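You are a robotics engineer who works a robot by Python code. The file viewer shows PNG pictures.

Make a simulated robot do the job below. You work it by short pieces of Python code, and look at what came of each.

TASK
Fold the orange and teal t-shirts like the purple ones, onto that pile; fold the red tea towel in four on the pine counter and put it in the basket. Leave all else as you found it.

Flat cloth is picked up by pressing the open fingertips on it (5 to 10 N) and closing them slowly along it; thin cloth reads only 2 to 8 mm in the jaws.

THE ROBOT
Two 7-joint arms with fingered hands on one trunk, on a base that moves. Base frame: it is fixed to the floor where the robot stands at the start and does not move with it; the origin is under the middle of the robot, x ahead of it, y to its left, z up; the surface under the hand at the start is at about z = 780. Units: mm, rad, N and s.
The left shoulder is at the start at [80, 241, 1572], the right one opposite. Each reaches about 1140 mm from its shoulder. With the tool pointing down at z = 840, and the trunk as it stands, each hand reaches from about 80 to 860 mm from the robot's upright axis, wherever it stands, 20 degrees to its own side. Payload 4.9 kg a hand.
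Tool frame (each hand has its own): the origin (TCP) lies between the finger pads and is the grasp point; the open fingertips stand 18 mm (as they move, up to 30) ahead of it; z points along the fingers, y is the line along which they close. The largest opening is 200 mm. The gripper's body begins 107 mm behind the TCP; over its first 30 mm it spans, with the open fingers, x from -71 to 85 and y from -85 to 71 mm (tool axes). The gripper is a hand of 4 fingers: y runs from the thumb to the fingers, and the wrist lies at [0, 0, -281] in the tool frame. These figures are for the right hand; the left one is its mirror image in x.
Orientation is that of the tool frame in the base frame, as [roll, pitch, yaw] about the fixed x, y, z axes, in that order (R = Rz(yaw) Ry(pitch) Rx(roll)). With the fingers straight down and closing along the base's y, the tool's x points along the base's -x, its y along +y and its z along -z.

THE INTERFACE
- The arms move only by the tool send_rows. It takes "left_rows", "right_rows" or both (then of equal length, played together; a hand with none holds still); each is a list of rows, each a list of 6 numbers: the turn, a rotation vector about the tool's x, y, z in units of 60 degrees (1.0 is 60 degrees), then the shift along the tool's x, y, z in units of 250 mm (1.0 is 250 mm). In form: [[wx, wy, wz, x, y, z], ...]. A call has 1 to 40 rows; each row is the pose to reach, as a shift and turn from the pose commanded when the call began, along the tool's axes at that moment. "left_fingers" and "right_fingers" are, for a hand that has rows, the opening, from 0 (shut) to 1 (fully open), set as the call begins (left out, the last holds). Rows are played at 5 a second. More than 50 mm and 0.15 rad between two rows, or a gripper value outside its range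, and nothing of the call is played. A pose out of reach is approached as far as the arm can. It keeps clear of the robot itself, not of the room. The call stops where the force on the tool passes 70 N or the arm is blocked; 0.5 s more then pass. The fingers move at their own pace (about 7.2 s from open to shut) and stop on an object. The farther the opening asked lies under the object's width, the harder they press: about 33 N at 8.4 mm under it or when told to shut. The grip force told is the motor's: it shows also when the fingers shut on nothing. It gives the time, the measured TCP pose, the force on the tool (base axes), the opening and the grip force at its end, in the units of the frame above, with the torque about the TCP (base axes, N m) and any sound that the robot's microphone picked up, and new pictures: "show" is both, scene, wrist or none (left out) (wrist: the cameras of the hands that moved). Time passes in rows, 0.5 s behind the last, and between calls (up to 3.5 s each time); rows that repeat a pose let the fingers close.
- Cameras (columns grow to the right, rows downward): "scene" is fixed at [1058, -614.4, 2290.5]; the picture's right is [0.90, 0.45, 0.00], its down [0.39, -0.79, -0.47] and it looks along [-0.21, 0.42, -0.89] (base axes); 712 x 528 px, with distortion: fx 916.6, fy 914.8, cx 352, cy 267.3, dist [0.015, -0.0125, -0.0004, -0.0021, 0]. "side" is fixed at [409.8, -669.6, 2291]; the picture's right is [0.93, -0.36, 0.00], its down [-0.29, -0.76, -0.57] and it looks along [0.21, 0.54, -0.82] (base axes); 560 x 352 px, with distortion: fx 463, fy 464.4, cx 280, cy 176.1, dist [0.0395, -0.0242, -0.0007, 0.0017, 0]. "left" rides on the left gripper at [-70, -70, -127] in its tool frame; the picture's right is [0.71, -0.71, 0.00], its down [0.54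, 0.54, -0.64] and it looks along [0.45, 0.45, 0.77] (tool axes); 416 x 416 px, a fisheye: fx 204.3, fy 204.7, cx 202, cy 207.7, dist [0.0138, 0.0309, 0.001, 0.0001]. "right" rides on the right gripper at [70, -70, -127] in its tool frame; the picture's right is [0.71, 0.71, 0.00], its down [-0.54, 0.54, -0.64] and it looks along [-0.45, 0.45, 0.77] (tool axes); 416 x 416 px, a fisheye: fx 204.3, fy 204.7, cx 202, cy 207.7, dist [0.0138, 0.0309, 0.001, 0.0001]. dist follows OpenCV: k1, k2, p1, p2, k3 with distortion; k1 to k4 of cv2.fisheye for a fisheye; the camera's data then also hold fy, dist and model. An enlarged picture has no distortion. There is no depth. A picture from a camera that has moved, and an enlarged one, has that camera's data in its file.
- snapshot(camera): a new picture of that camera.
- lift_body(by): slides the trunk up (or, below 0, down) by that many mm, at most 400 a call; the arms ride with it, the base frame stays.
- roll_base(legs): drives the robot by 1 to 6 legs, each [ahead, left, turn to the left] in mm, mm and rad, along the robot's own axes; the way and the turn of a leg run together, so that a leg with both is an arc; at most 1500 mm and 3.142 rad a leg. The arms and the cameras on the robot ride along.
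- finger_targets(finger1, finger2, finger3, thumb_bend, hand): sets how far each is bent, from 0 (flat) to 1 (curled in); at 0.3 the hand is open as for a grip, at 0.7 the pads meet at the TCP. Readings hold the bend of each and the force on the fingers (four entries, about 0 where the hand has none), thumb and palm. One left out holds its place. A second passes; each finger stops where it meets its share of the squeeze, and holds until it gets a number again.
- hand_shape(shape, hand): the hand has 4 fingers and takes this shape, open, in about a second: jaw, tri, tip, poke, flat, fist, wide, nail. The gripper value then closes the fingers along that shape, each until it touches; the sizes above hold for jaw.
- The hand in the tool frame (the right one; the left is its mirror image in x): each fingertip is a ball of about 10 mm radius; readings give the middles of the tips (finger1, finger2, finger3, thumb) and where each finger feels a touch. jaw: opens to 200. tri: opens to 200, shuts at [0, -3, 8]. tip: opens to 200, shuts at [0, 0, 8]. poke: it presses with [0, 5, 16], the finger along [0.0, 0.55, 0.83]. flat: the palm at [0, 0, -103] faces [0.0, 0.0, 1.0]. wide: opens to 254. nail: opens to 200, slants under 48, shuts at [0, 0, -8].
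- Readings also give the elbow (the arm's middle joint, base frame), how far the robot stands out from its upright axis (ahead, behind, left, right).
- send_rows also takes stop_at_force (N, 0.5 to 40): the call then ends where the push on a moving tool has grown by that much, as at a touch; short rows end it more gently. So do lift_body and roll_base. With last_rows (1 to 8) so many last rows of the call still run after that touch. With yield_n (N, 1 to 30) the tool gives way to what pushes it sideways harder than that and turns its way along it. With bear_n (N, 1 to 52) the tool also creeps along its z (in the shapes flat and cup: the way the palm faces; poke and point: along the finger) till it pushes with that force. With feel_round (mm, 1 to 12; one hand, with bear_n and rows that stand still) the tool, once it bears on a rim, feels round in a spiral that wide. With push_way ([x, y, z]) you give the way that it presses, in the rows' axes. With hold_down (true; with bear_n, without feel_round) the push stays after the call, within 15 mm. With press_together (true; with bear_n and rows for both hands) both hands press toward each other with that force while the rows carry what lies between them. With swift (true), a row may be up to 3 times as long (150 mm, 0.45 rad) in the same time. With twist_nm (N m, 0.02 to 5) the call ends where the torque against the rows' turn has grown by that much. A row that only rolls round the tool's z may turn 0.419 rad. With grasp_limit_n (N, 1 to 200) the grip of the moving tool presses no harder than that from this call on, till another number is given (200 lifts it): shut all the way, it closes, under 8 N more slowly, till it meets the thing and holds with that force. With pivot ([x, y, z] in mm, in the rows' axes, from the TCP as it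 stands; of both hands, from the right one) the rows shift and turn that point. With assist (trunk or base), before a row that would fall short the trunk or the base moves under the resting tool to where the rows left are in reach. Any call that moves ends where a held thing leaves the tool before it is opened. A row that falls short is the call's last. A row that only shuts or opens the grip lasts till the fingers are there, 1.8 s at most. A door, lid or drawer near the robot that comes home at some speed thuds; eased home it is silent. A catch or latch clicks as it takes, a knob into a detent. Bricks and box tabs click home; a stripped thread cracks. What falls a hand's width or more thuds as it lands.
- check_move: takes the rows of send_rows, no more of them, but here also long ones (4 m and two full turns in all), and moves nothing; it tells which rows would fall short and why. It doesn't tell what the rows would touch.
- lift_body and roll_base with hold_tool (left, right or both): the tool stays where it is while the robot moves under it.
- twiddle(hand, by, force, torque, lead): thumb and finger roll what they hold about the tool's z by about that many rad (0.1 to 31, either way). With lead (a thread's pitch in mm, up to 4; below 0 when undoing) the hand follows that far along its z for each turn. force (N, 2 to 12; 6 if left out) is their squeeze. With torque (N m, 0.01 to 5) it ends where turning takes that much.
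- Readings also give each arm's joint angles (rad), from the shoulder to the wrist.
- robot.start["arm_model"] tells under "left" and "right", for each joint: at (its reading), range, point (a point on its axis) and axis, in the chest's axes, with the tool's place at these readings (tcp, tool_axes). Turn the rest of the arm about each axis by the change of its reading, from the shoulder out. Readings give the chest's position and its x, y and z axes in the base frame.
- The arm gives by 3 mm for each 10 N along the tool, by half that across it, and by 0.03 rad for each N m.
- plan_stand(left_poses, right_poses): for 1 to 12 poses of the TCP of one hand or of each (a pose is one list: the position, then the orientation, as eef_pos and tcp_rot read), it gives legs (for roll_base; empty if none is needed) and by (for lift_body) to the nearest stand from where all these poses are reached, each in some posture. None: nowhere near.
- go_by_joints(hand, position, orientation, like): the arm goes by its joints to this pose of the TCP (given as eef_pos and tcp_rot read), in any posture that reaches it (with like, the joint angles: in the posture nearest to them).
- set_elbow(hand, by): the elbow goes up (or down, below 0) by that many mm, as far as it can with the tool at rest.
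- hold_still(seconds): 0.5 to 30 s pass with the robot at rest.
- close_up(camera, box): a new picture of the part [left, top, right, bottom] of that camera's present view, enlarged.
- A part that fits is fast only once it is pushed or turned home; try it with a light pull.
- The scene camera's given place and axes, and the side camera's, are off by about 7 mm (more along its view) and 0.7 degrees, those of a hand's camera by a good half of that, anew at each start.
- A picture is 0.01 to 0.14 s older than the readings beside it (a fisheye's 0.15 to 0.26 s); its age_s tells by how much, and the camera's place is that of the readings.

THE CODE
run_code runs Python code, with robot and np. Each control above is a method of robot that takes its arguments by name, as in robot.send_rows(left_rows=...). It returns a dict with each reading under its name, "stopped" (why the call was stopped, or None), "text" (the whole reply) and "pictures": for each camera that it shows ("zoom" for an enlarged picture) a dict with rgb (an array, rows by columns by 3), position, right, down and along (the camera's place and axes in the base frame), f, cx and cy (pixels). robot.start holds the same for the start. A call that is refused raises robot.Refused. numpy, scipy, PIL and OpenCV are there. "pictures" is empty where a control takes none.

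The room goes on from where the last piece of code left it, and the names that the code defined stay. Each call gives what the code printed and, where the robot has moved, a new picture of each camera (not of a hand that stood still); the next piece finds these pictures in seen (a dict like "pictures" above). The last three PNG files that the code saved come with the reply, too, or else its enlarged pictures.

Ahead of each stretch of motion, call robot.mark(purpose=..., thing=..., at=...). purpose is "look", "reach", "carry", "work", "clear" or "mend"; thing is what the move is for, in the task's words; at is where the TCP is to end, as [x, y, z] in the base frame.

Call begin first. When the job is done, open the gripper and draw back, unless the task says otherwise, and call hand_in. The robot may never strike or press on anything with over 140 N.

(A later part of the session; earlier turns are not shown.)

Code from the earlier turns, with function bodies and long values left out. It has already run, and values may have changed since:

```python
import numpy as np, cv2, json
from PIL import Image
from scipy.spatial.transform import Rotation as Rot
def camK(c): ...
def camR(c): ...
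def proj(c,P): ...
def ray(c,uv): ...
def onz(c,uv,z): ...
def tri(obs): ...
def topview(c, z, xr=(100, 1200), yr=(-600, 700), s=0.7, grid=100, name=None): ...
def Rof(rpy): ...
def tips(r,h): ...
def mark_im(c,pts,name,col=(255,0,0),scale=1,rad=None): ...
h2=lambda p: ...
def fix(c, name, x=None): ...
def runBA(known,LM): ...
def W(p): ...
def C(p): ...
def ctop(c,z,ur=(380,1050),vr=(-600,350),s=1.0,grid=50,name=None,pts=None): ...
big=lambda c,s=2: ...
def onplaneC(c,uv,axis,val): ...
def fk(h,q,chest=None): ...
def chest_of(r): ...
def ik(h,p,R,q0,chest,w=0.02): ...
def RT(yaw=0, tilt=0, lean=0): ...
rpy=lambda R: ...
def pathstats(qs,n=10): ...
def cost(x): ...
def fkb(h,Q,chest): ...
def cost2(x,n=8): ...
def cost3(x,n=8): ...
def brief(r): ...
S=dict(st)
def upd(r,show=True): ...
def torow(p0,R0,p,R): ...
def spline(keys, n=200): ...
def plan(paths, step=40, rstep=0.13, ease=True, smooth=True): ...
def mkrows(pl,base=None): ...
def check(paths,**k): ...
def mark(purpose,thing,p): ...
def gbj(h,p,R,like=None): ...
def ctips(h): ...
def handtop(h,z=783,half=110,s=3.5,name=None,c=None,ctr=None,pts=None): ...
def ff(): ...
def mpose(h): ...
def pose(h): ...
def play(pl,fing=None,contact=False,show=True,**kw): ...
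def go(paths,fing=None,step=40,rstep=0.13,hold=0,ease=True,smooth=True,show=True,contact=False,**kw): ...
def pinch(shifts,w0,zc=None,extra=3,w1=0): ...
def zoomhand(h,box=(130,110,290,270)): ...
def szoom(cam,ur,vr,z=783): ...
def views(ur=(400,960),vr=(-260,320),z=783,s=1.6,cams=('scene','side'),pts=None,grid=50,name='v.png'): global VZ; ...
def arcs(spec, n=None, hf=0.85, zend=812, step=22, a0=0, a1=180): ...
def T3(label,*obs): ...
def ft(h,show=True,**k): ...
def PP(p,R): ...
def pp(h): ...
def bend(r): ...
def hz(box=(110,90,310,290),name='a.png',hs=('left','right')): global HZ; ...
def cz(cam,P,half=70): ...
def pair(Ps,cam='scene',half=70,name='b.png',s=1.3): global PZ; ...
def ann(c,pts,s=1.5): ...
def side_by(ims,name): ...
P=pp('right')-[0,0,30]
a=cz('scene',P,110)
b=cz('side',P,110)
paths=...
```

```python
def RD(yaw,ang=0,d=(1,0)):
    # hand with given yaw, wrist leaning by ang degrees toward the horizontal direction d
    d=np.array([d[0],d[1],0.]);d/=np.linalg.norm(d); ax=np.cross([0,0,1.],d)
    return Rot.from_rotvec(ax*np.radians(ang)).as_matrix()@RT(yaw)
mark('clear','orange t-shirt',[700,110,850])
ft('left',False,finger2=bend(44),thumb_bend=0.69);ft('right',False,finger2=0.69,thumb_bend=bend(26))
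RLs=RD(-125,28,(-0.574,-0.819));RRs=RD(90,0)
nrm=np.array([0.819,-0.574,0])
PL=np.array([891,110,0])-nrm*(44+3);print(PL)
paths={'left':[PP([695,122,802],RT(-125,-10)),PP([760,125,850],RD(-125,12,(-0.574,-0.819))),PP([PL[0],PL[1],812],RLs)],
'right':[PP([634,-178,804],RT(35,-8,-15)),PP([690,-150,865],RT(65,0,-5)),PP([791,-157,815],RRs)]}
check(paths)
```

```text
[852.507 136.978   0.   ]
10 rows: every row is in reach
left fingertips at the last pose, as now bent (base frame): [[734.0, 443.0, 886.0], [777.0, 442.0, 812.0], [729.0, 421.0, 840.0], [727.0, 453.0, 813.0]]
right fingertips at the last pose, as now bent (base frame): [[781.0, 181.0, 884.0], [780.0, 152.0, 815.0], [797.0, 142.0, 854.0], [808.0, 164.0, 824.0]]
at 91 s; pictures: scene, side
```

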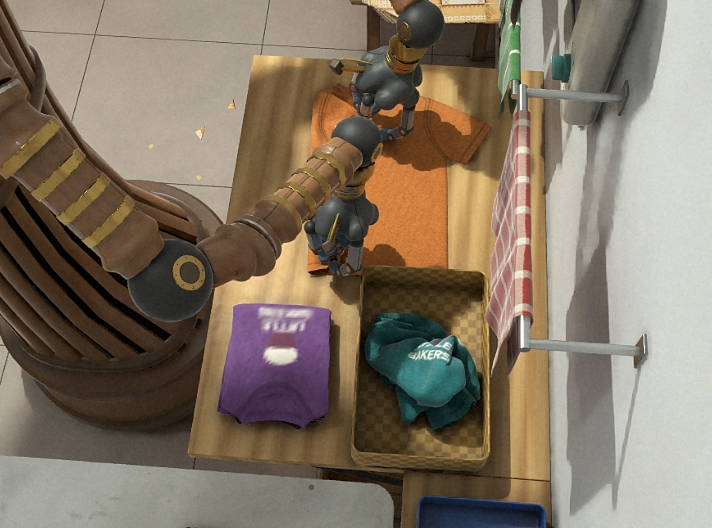

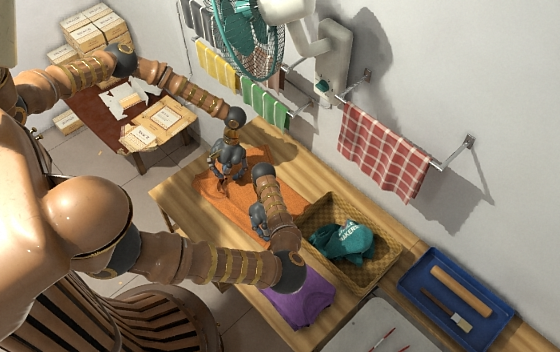

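```python
mark('reach','orange t-shirt far cuff and far hem edge',[791,-157,820])
paths={'left':[PP([695,122,802],RT(-125,-10)),PP([730,122,845],RD(-125,5,(-0.574,-0.819))),PP([790,130,850],RD(-125,20,(-0.574,-0.819))),PP([PL[0],PL[1],812],RLs)],
'right':[PP([627,-170,812],RT(35,-8,-15)),PP([660,-135,865],RT(55,0,-8)),PP([740,-140,865],RT(85,0,-3)),PP([791,-155,815],RRs)]}
r=go(paths,step=25)
ft('right',thumb_bend=bend(44))
print(ctips('left'),ctips('right'))
a=handtop('left');b=handtop('right');Image.fromarray(np.hstack([a,b])).save('a.png');views(s=1.5)
```

```text
12 rows
t=92.3 stopped=stopped in row 5 (left hand): the held thing left the tool; the commanded pose is now the measured one
 left C=[729.5 121.3 849.9] F=[ 0.2 -0.8  1.6] w=58.3 gf=0.1 q=[ 0.46  1.35 -2.14  1.51  1.28 -1.06  0.6 ] elb=[ 547.  403. 1363.]
 right C=[ 659.4 -135.8  870.6] F=[-0.2 -0.7  1.3] w=50.2 gf=0.2 q=[ 0.68  1.03 -1.86  1.71  0.94 -1.54 -1.36] elb=[ 467. -448. 1243.]
t 93.2 right [[-25.5, 0.4, -61.4], [0.0, 12.6, 7.9], [16.2, 0.3, -31.2], [-0.3, -31.6, -4.5]] [1.0, 0.69, 0.88, 0.57] [0.0, 0.1, 0.0, 0.0, 0.0, 0.0] gf 0.1 w 54.9 F [-0.3  0.5  0.7] z 870.8
[[742.31715137 138.09189331 912.99638691]
 [765.64385404  95.99105614 840.80362791]
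 [719.83298949 107.63636626 880.77863812]
 [721.82700664 126.79427186 843.74569942]] [[ 674.54045891 -105.91886874  928.2005766 ]
 [ 648.98517305 -129.79966658  862.03249624]
 [ 650.15558582 -144.08420563  903.71129275]
 [ 685.38891742 -153.02973346  877.60880481]]
at 93 s; pictures: scene, right, left, side, a.png, v.png
```

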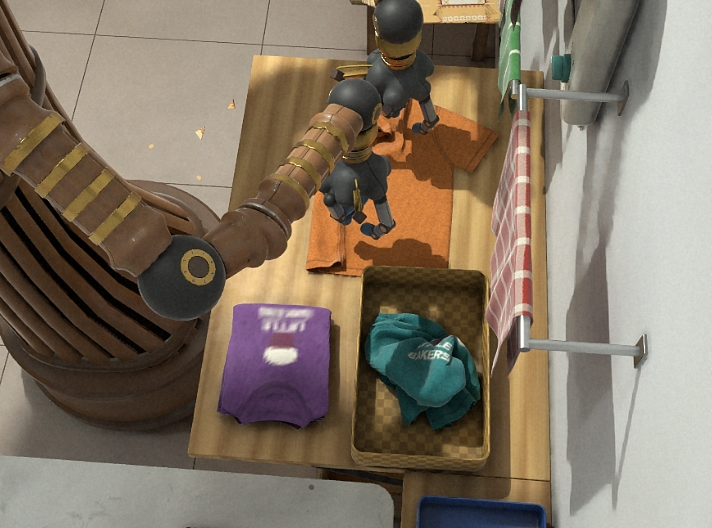

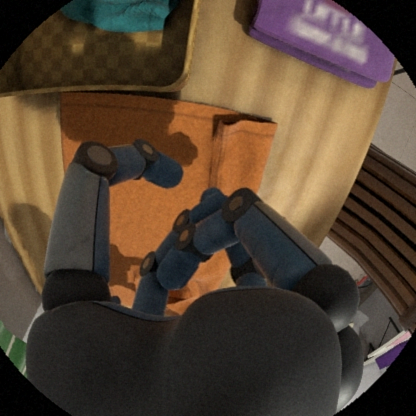

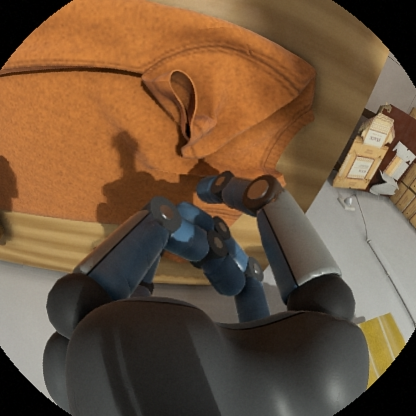

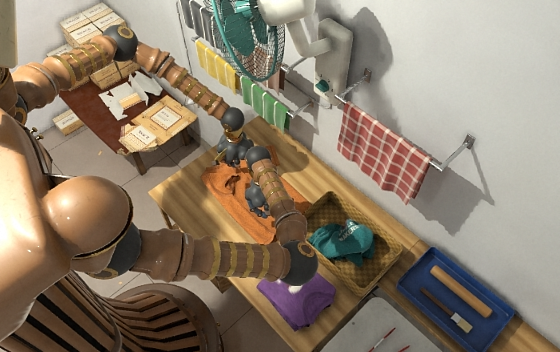

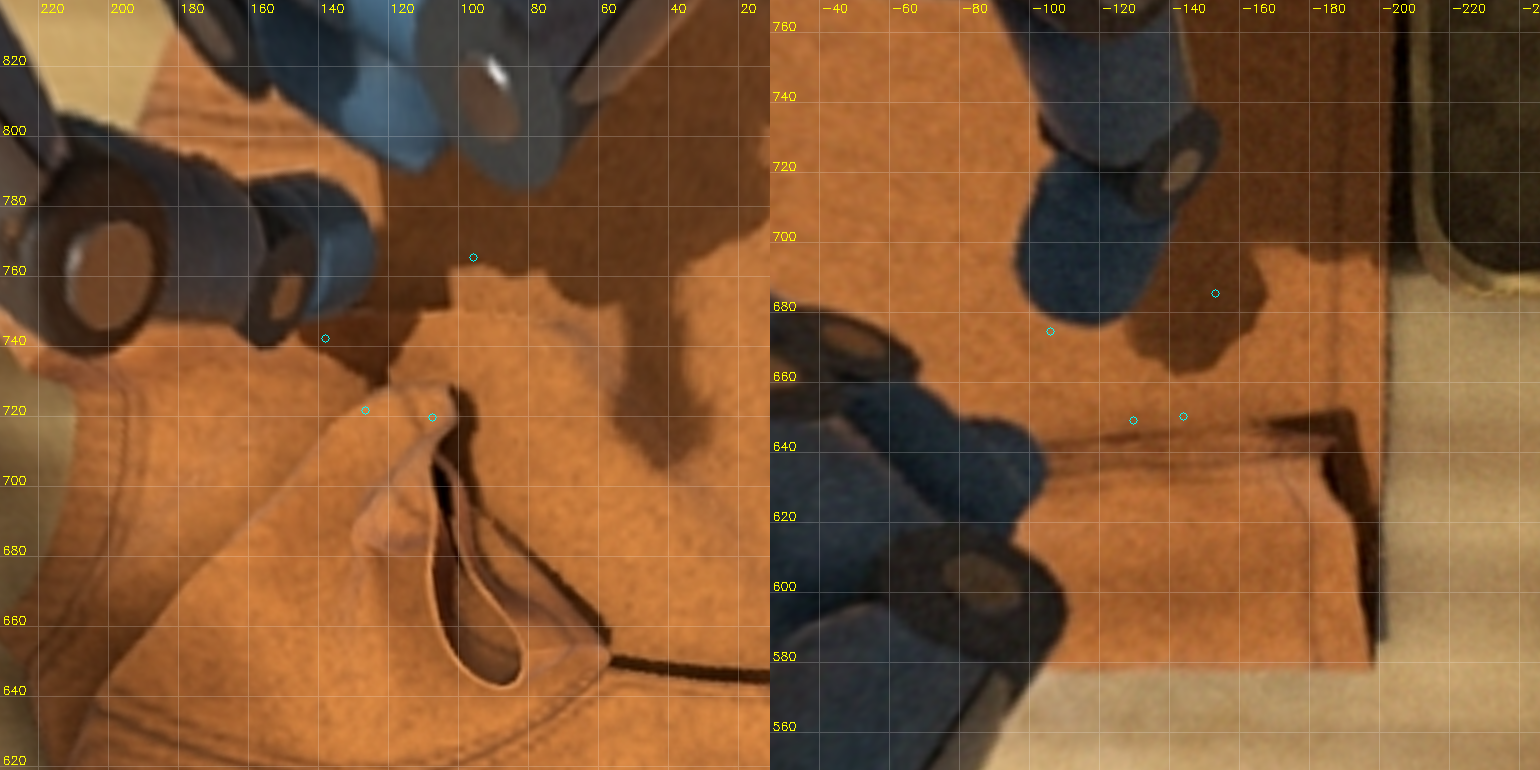

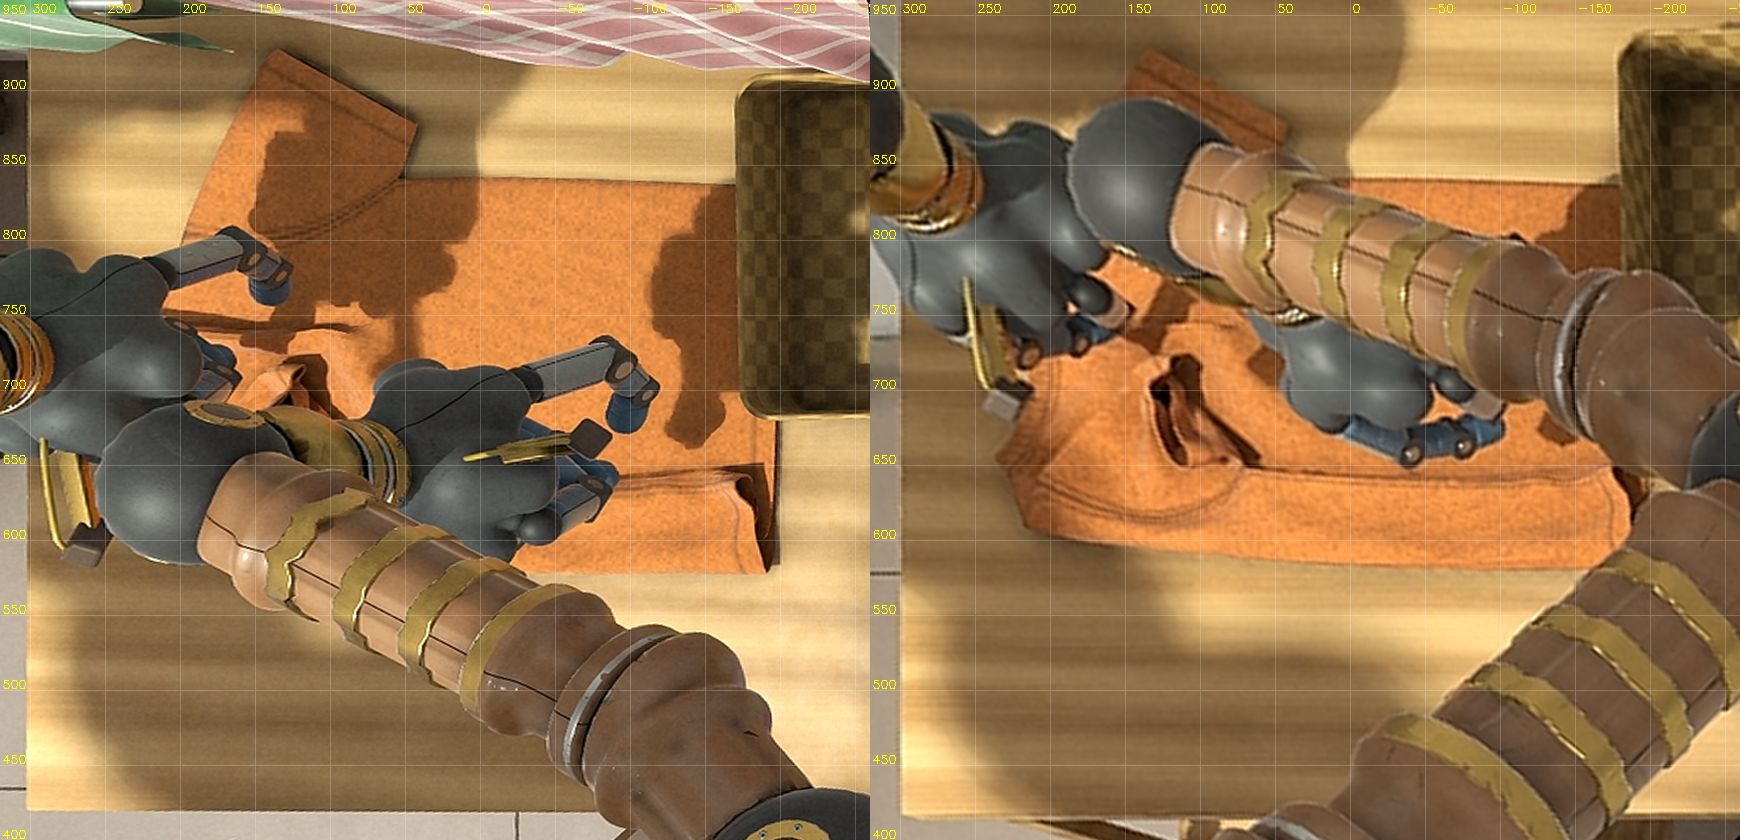

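```python
PL=np.array([902,88,0])-nrm*(44+3)
paths={'left':[PP([800,120,845],RD(-125,20,(-0.574,-0.819))),PP([PL[0],PL[1],812],RLs)],
'right':[PP([740,-140,860],RT(85,0,-3)),PP([792,-155,815],RRs)]}
r=go(paths,step=25)
print(S['left_fingertips'],S['right_fingertips'])
print(np.round(ctips('left')[[1,3]]),np.round(ctips('right')[[1,3]]))
a=handtop('left');b=handtop('right');Image.fromarray(np.hstack([a,b])).save('a.png');views(s=1.5,pts=np.r_[ctips('left')[[1,3]],ctips('right')[[1,3]]])
```

```text
8 rows
t=95.3 stopped=None
 left C=[861.3 111.9 819.3] F=[-0.2 -2.2  0.4] w=58.3 gf=0.1 q=[ 0.1   1.27 -2.19  1.01  1.13 -1.14  0.64] elb=[ 568.  250. 1327.]
 right C=[ 792.2 -154.8  822.2] F=[-1.2 -2.2  0.2] w=67.0 gf=0.0 q=[ 0.55  1.08 -1.79  1.25  1.14 -1.23 -2.31] elb=[ 502. -409. 1261.]
[[26.3, 0.1, -61.4], [-0.4, 44.5, 8.2], [-14.0, -0.3, -32.3], [-0.2, -9.1, 6.1]] [[-25.5, 0.4, -61.4], [0.0, 12.6, 7.9], [16.2, 0.3, -31.2], [0.2, -41.2, 4.7]]
[[900.  89. 812.]
 [855. 119. 814.]] [[ 780. -155.  814.]
 [ 833. -155.  817.]]
at 95 s; pictures: scene, right, left, side, a.png, v.png
```

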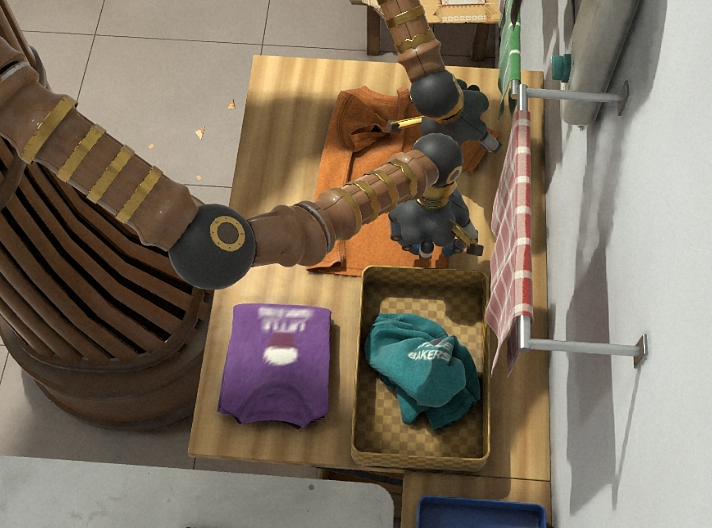

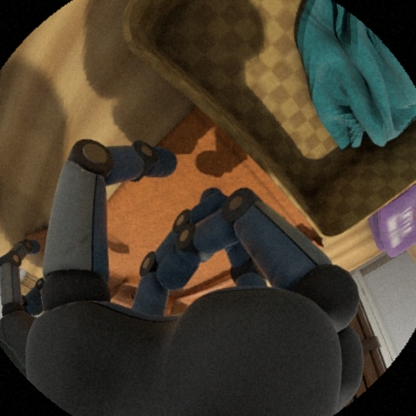

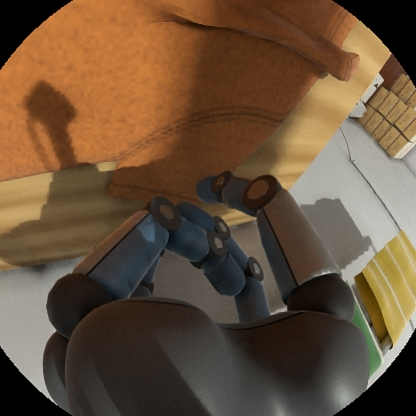

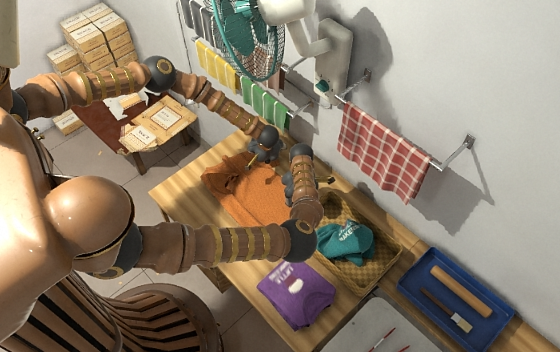

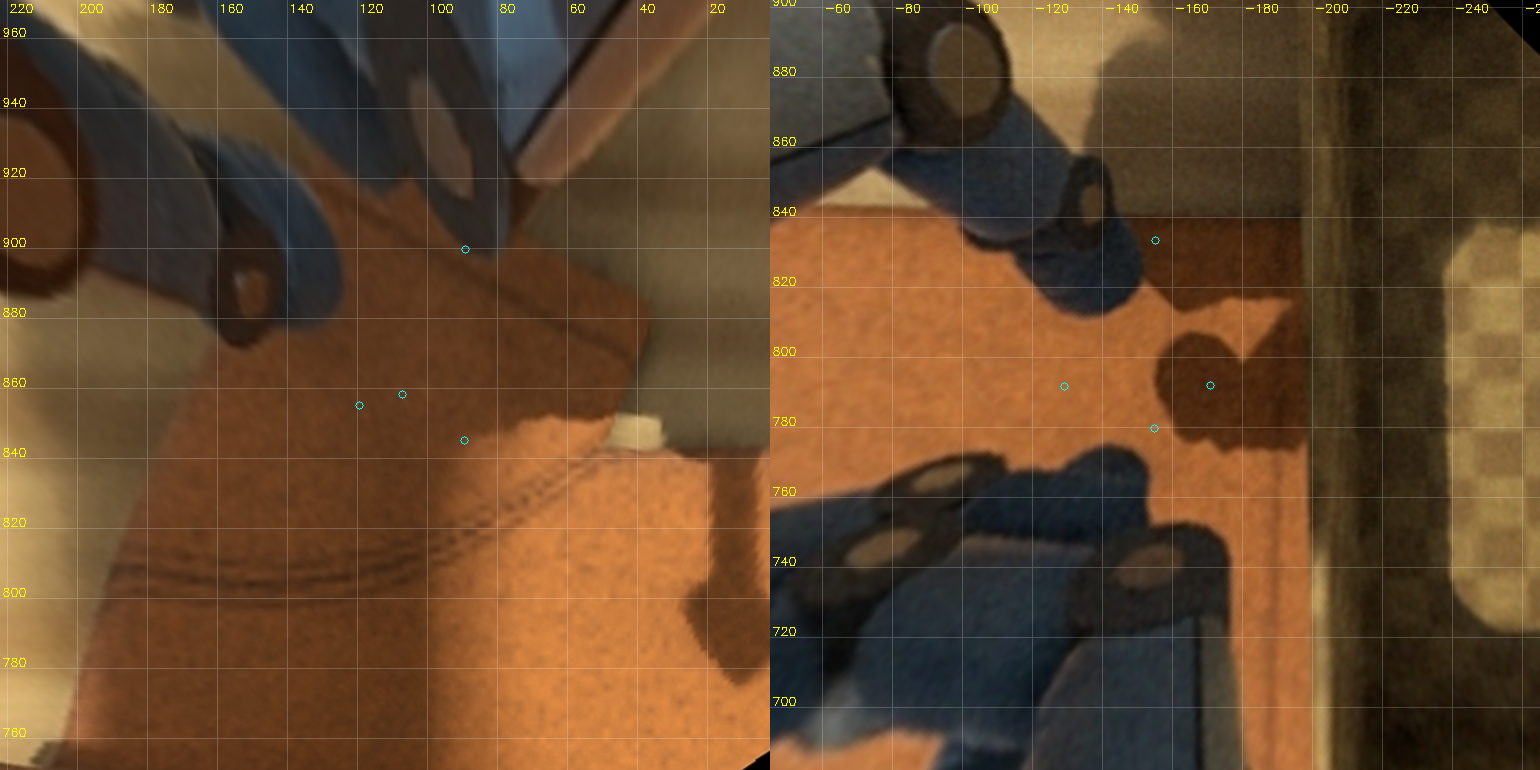

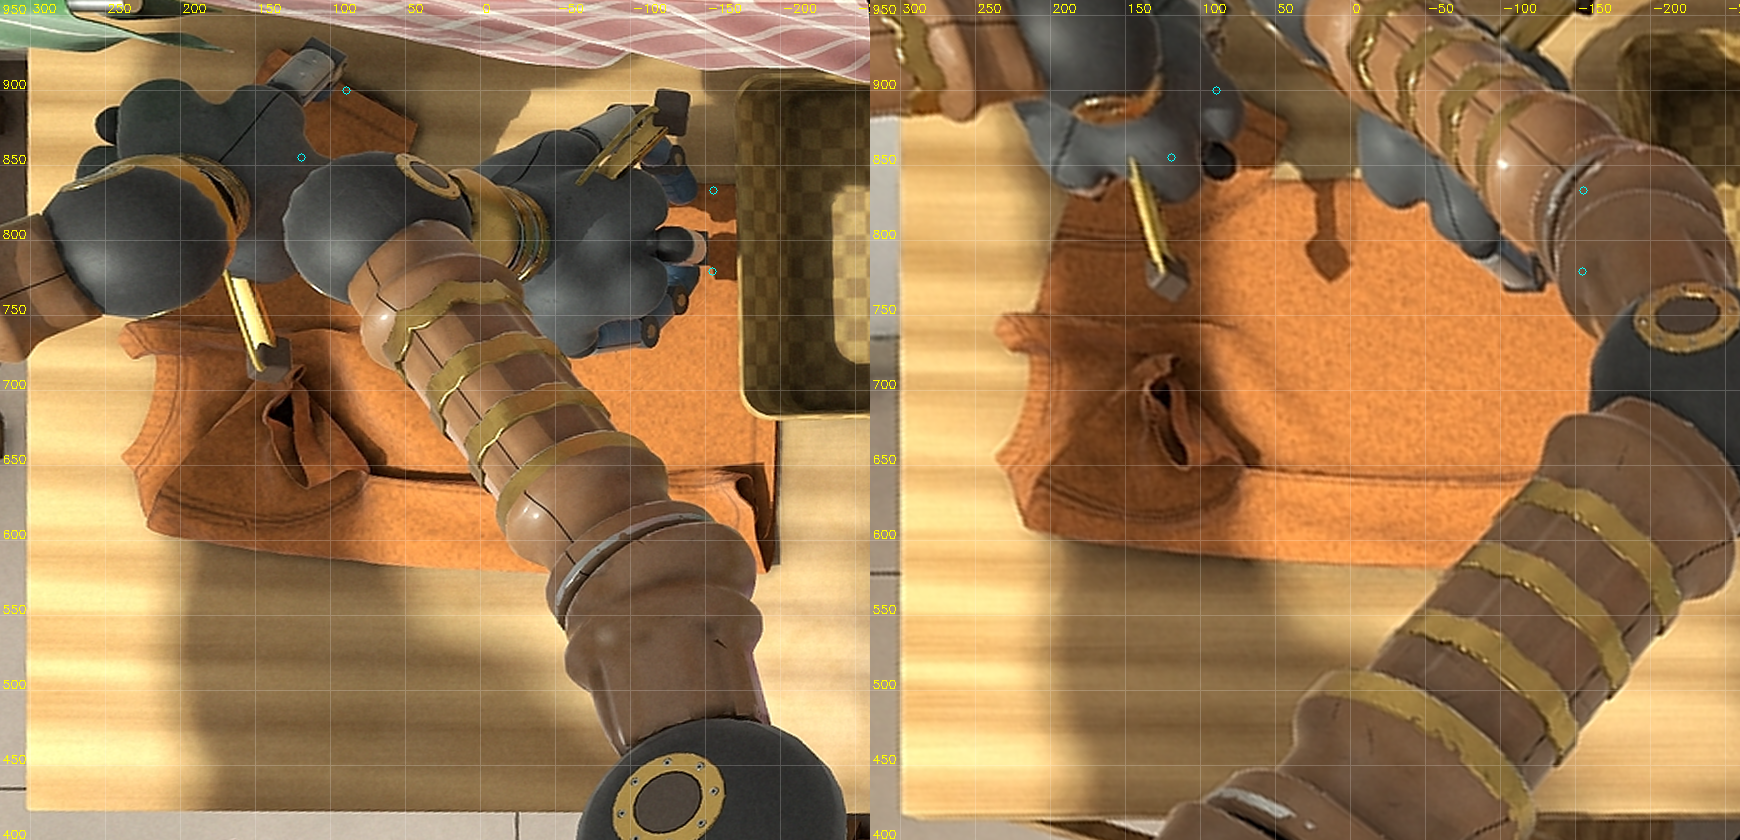

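```python
def level(h,R):
    # turn R about its x so that thumb and finger2 tips are level
    f=np.array(S[h+'_fingertips']); d=f[1]-f[3]; a=np.arctan2(d[2],d[1])
    return R@Rot.from_rotvec([-a,0,0]).as_matrix()
def level2(h,R):
    f=np.array(S[h+'_fingertips']); best=min(np.linspace(-.2,.2,401),key=lambda a:abs((R@Rot.from_rotvec([a,0,0]).as_matrix()@(f[1]-f[3]))[2]))
    return R@Rot.from_rotvec([best,0,0]).as_matrix()
def tipz(h,P,R):
    # pose with the pinch point over P[:2] and both tip centres at height P[2]
    f=np.array(S[h+'_fingertips']); p=np.array(P,float)-8*R[:,2]; p[2]=P[2]-np.mean([(R@f[i])[2] for i in(1,3)]); return (p,R)
RL2=level2('left',RLs);RR2=level2('right',RRs)
mark('reach','orange t-shirt far side',[795,-157,797])
r=go({'left':[tipz('left',[PL[0],PL[1],789.5],RL2)],'right':[tipz('right',[795,-157,789.5],RR2)]},step=7,contact=True)
print(np.round(ctips('left')[[1,3]],1),np.round(ctips('right')[[1,3]],1))
```

```text
4 rows
t=96.6 stopped=None
 left C=[861.7 111.7 797.8] F=[ 0.9 -2.6  7.6] w=58.0 gf=0.1 q=[ 0.12  1.22 -2.16  1.    1.02 -1.1   0.67] elb=[ 558.  257. 1305.]
 right C=[ 795.8 -156.9  799.9] F=[-0.2 -0.   7.3] w=66.7 gf=0.0 q=[ 0.49  1.05 -1.76  1.11  1.2  -1.23 -2.4 ] elb=[ 506. -386. 1252.]
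[[901.5  89.3 793.6]
 [856.5 117.6 793.2]] [[ 782.8 -156.9  792.7]
 [ 835.6 -156.7  792.6]]
at 97 s; pictures: scene, right, left, side
```

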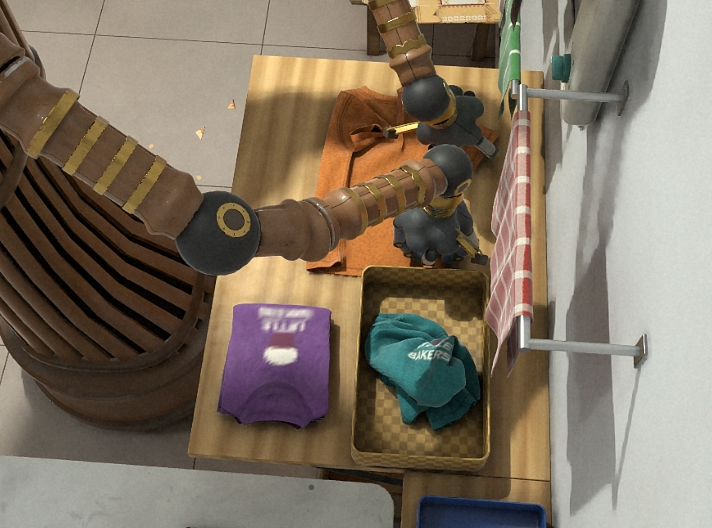

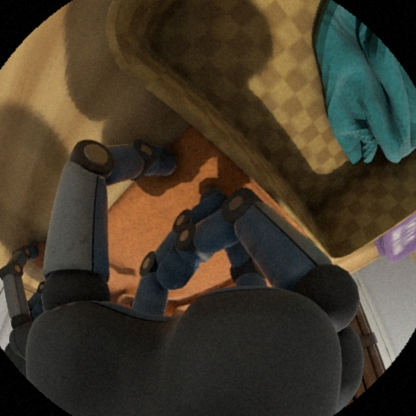

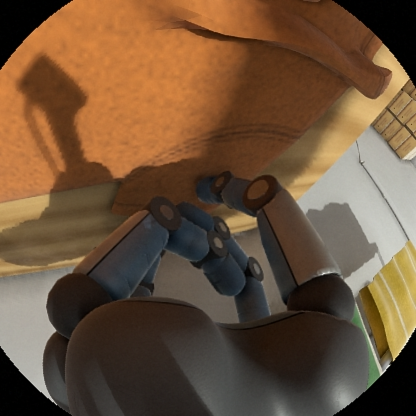

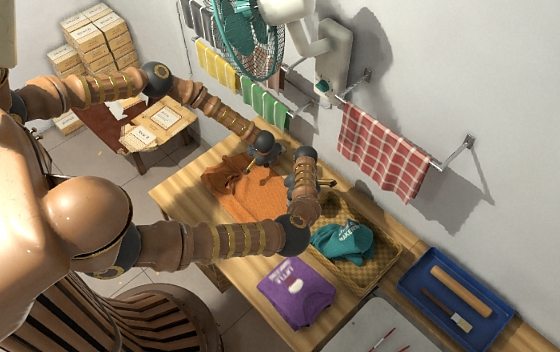

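```python
mark('work','orange t-shirt: pinch the far side',[795,-157,797])
ft('left',finger2=0.76,thumb_bend=0.70);ft('right',finger2=0.74,thumb_bend=0.72)
print(S['left_fingertips'],S['left_bend'])
hz((100,90,300,290))
```

```text
t 97.9 left [[26.3, 0.1, -61.4], [2.1, 16.3, 7.2], [-14.0, -0.3, -32.3], [0.4, -4.8, 5.1]] [1.0, 0.68, 0.88, 0.72] [0.0, 0.0, 0.0, 0.0, 0.0, 0.0] gf 0.0 w 57.4 F [ 2.  -2.1  5.7] z 797.2
t 99.2 right [[-25.5, 0.4, -61.4], [0.4, 6.4, 4.5], [16.2, 0.3, -31.2], [0.1, -8.6, 5.4]] [1.0, 0.72, 0.88, 0.7] [0.1, 0.0, 0.0, 0.0, 0.0, 0.0] gf 0.0 w 57.4 F [ 0.1 -0.7  5.7] z 799.0
[[26.3, 0.1, -61.4], [1.6, 12.4, 6.0], [-14.0, -0.3, -32.3], [-0.2, -8.2, 4.3]] [1.0, 0.7, 0.88, 0.7]
at 99 s; pictures: scene, right, side, a.png
```

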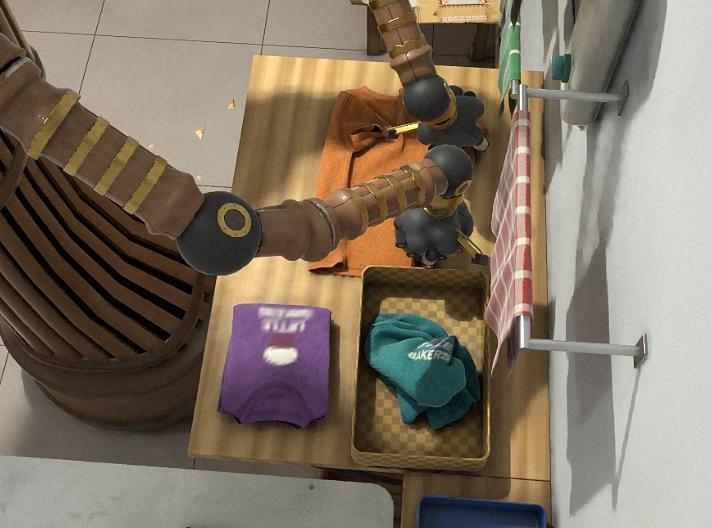

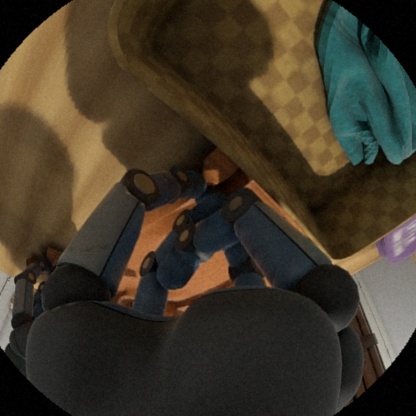

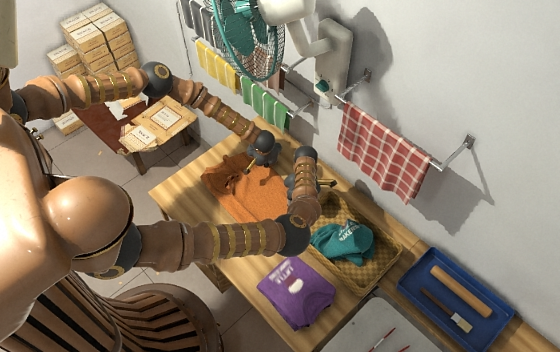

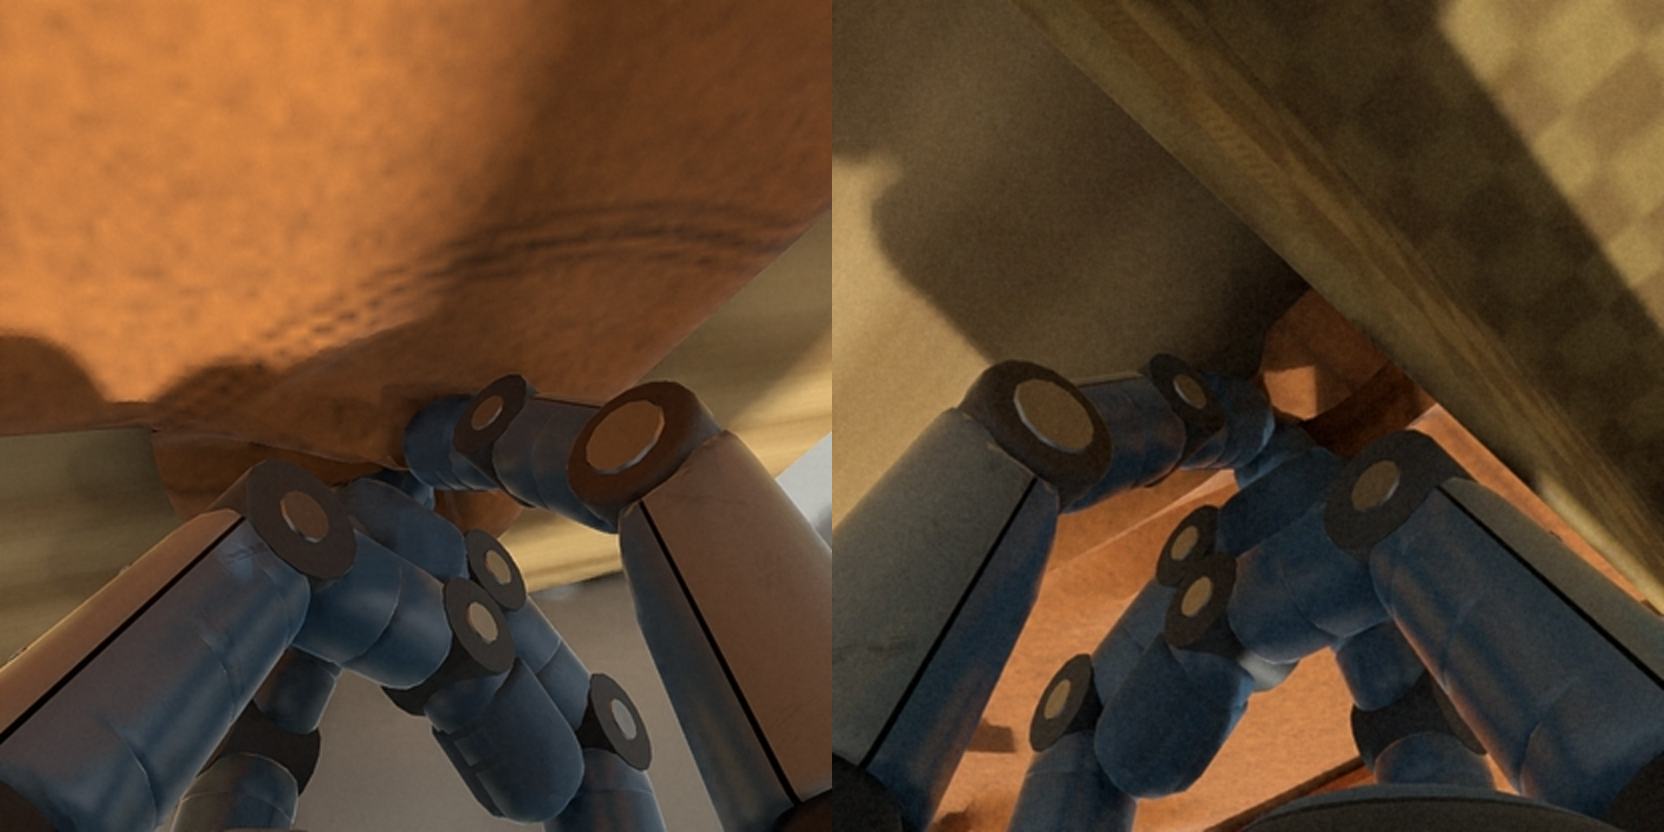

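```python
mark('work','orange t-shirt: fold the far side in',[775,-157,840])
paths={'left':[PP([850,113,850],RD(-120,28,(-0.574,-0.819))),PP([812,110,922],RD(-100,22,(-0.8,-0.6)))],
'right':[PP([793,-156,815],RT(90,2)),PP([778,-155,834],RT(90,12))]}
r=go(paths,step=16)
views(s=1.5);hz((40,30,340,330),'b.png')
```

```text
10 rows
t=100.4 stopped=stopped in row 4 (right hand): the held thing left the tool; the commanded pose is now the measured one
 left C=[850.5 109.6 847. ] F=[ 3.2 -1.   1.7] w=61.1 gf=0.1 q=[ 0.18  1.29 -2.12  1.15  1.03 -1.22  0.76] elb=[ 568.  283. 1335.]
 right C=[ 792.8 -156.9  820.3] F=[-0.3 -0.3  1.9] w=57.7 gf=0.0 q=[ 0.56  1.08 -1.81  1.26  1.13 -1.2  -2.3 ] elb=[ 500. -414. 1262.]
at 101 s; pictures: scene, right, left, side, v.png, b.png
```

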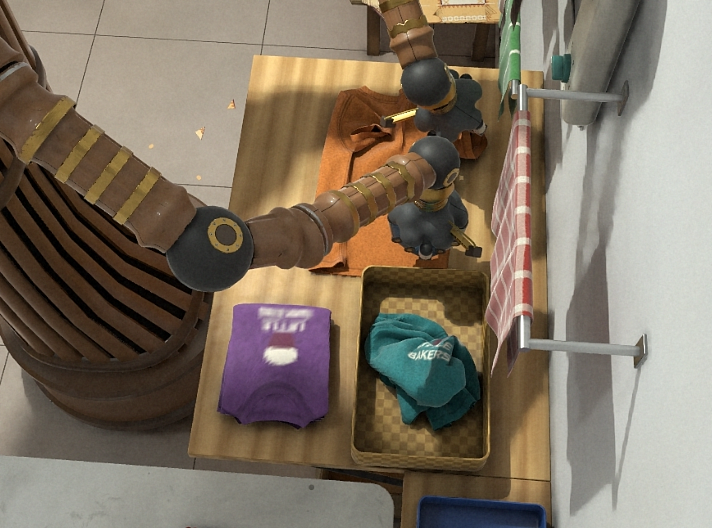

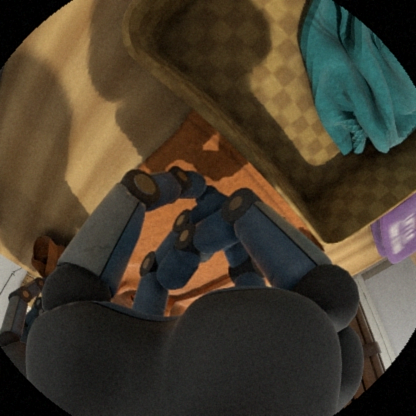

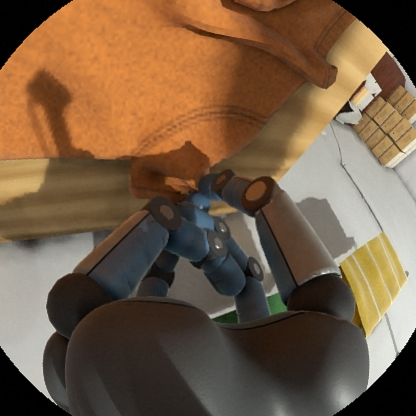

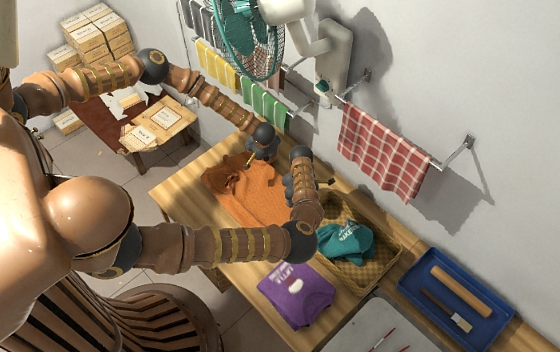

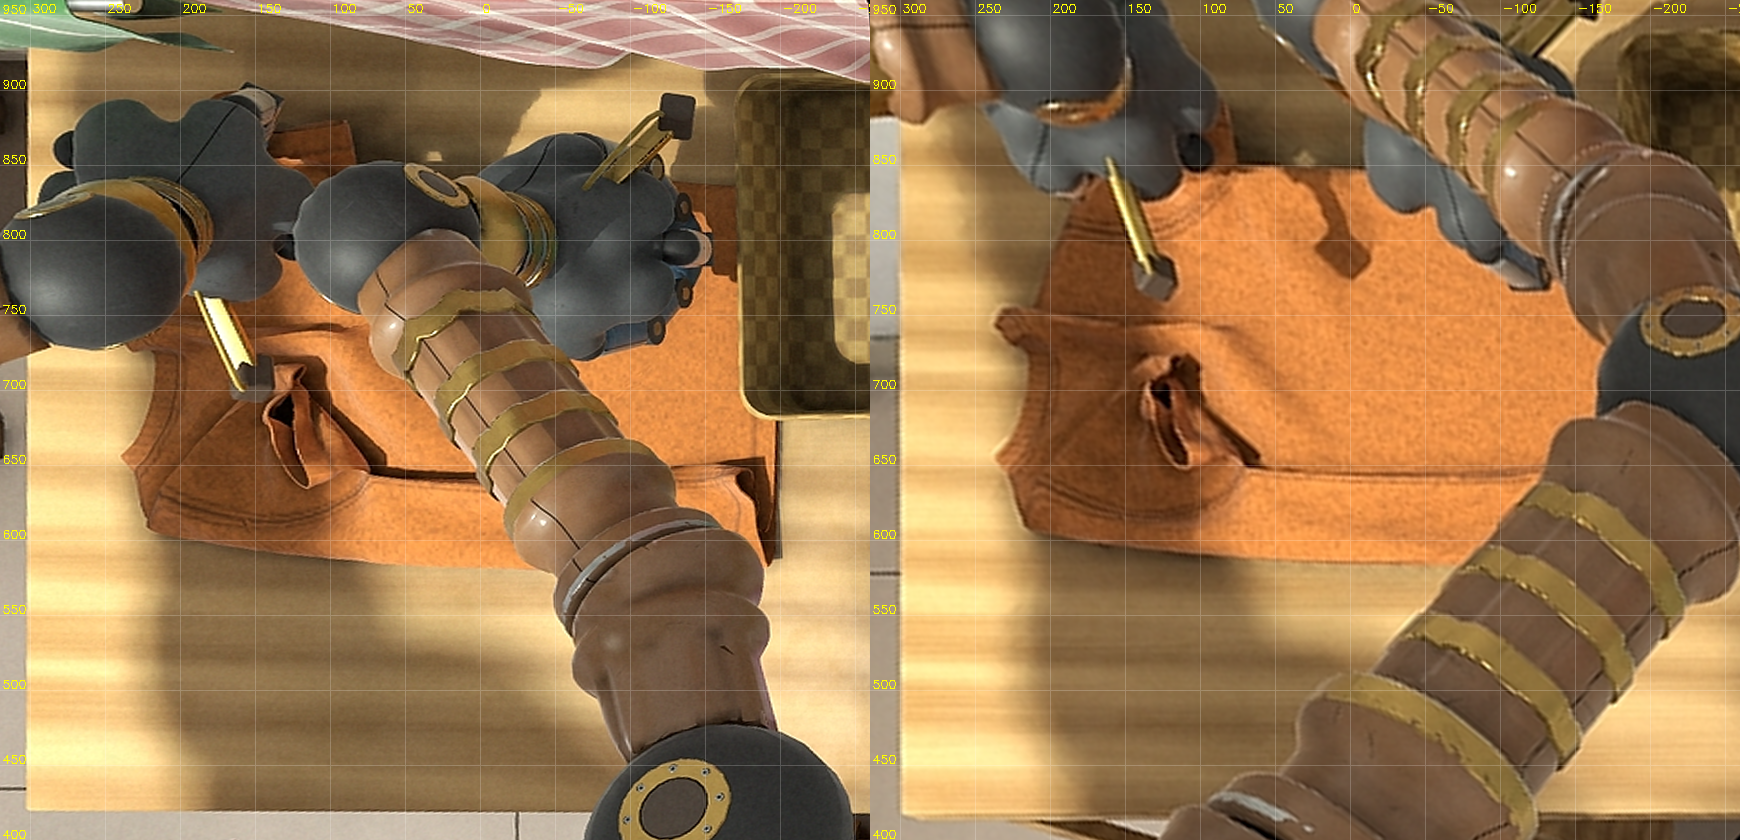

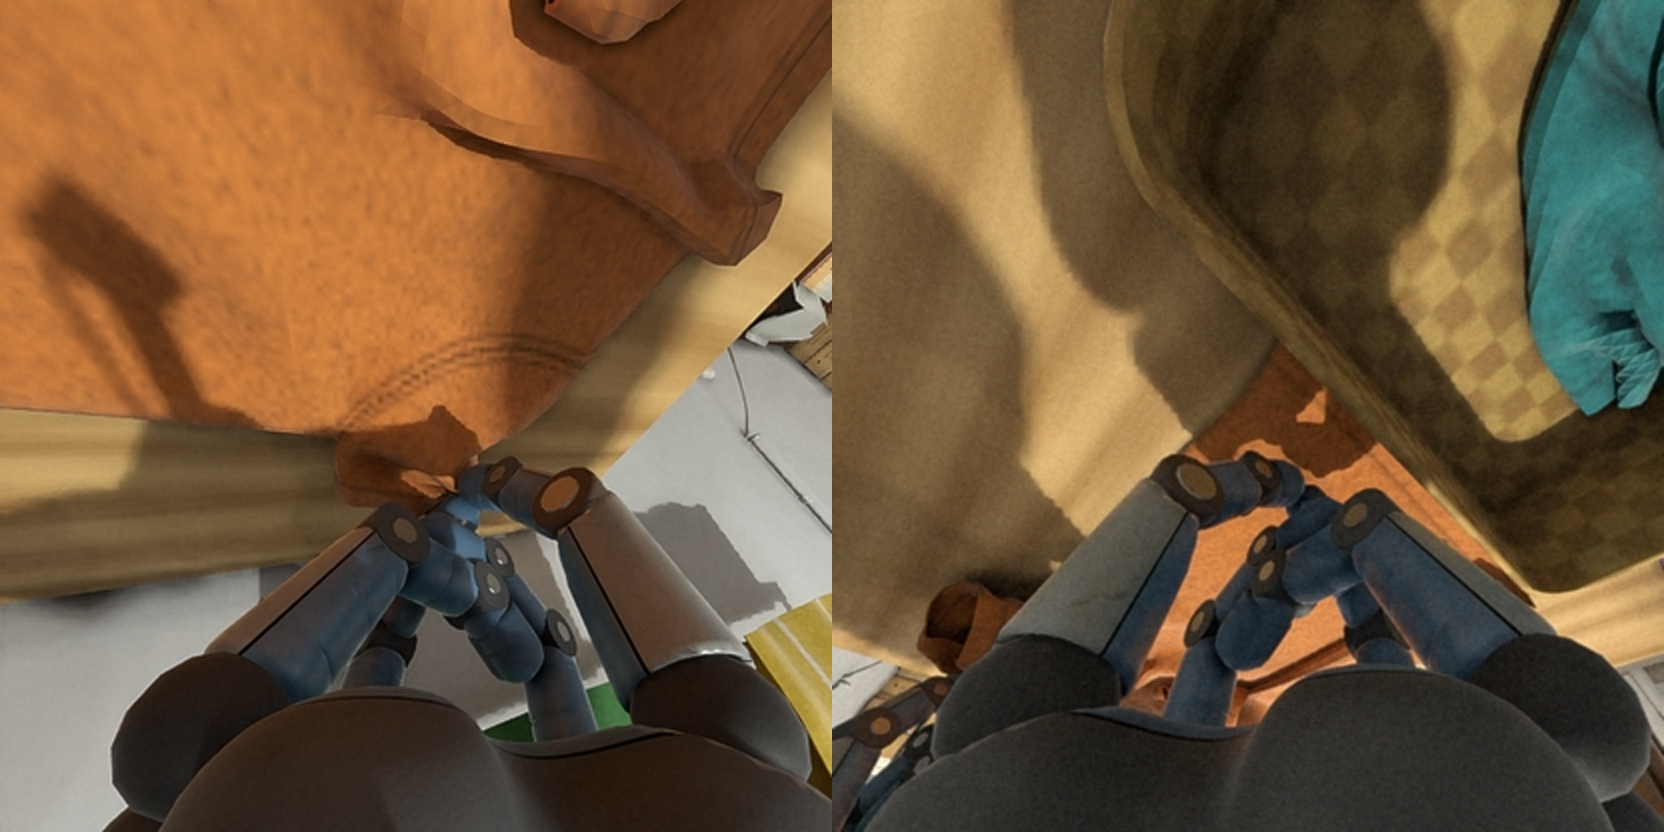

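```python
mark('mend','orange t-shirt far hem edge',[792,-157,797])
ft('right',finger2=bend(26),thumb_bend=bend(47))
r=go({'right':[PP([792,-157,803],RRs)]},step=6,show=False)
print(S['right_fingertips'])
RR2=level2('right',RRs)
r=go({'right':[tipz('right',[793,-157,789],RR2)]},step=6,contact=True)
print(np.round(ctips('right')[[1,3]],1))
b=handtop('right',name='a.png')
```

```text
t 102.7 right [[-25.5, 0.4, -61.4], [-0.1, 26.8, 8.4], [16.2, 0.3, -31.2], [-0.2, -45.9, 9.1]] [1.0, 0.63, 0.88, 0.56] [0.0, 0.0, 0.0, 0.0, 0.0, 0.0] gf 0.2 w 71.9 F [-0.4 -0.8  2.1] z 820.3
[[-25.5, 0.4, -61.4], [-0.1, 27.3, 8.1], [16.2, 0.3, -31.2], [-0.2, -41.7, 5.1]]
3 rows
t=104.5 stopped=None
 left C=[850.4 109.9 847. ] F=[ 1.5 -1.4  1.3] w=61.1 gf=0.0 q=[ 0.18  1.28 -2.12  1.15  1.03 -1.22  0.75] elb=[ 568.  281. 1335.]
 right C=[ 793.2 -157.1  799.4] F=[ 0.3 -1.9 10.9] w=67.3 gf=0.0 q=[ 0.5   1.05 -1.78  1.13  1.19 -1.22 -2.38] elb=[ 505. -390. 1253.]
[[ 766.1 -156.6  792.5]
 [ 834.6 -156.9  792.4]]
at 104 s; pictures: scene, right, side, a.png
```

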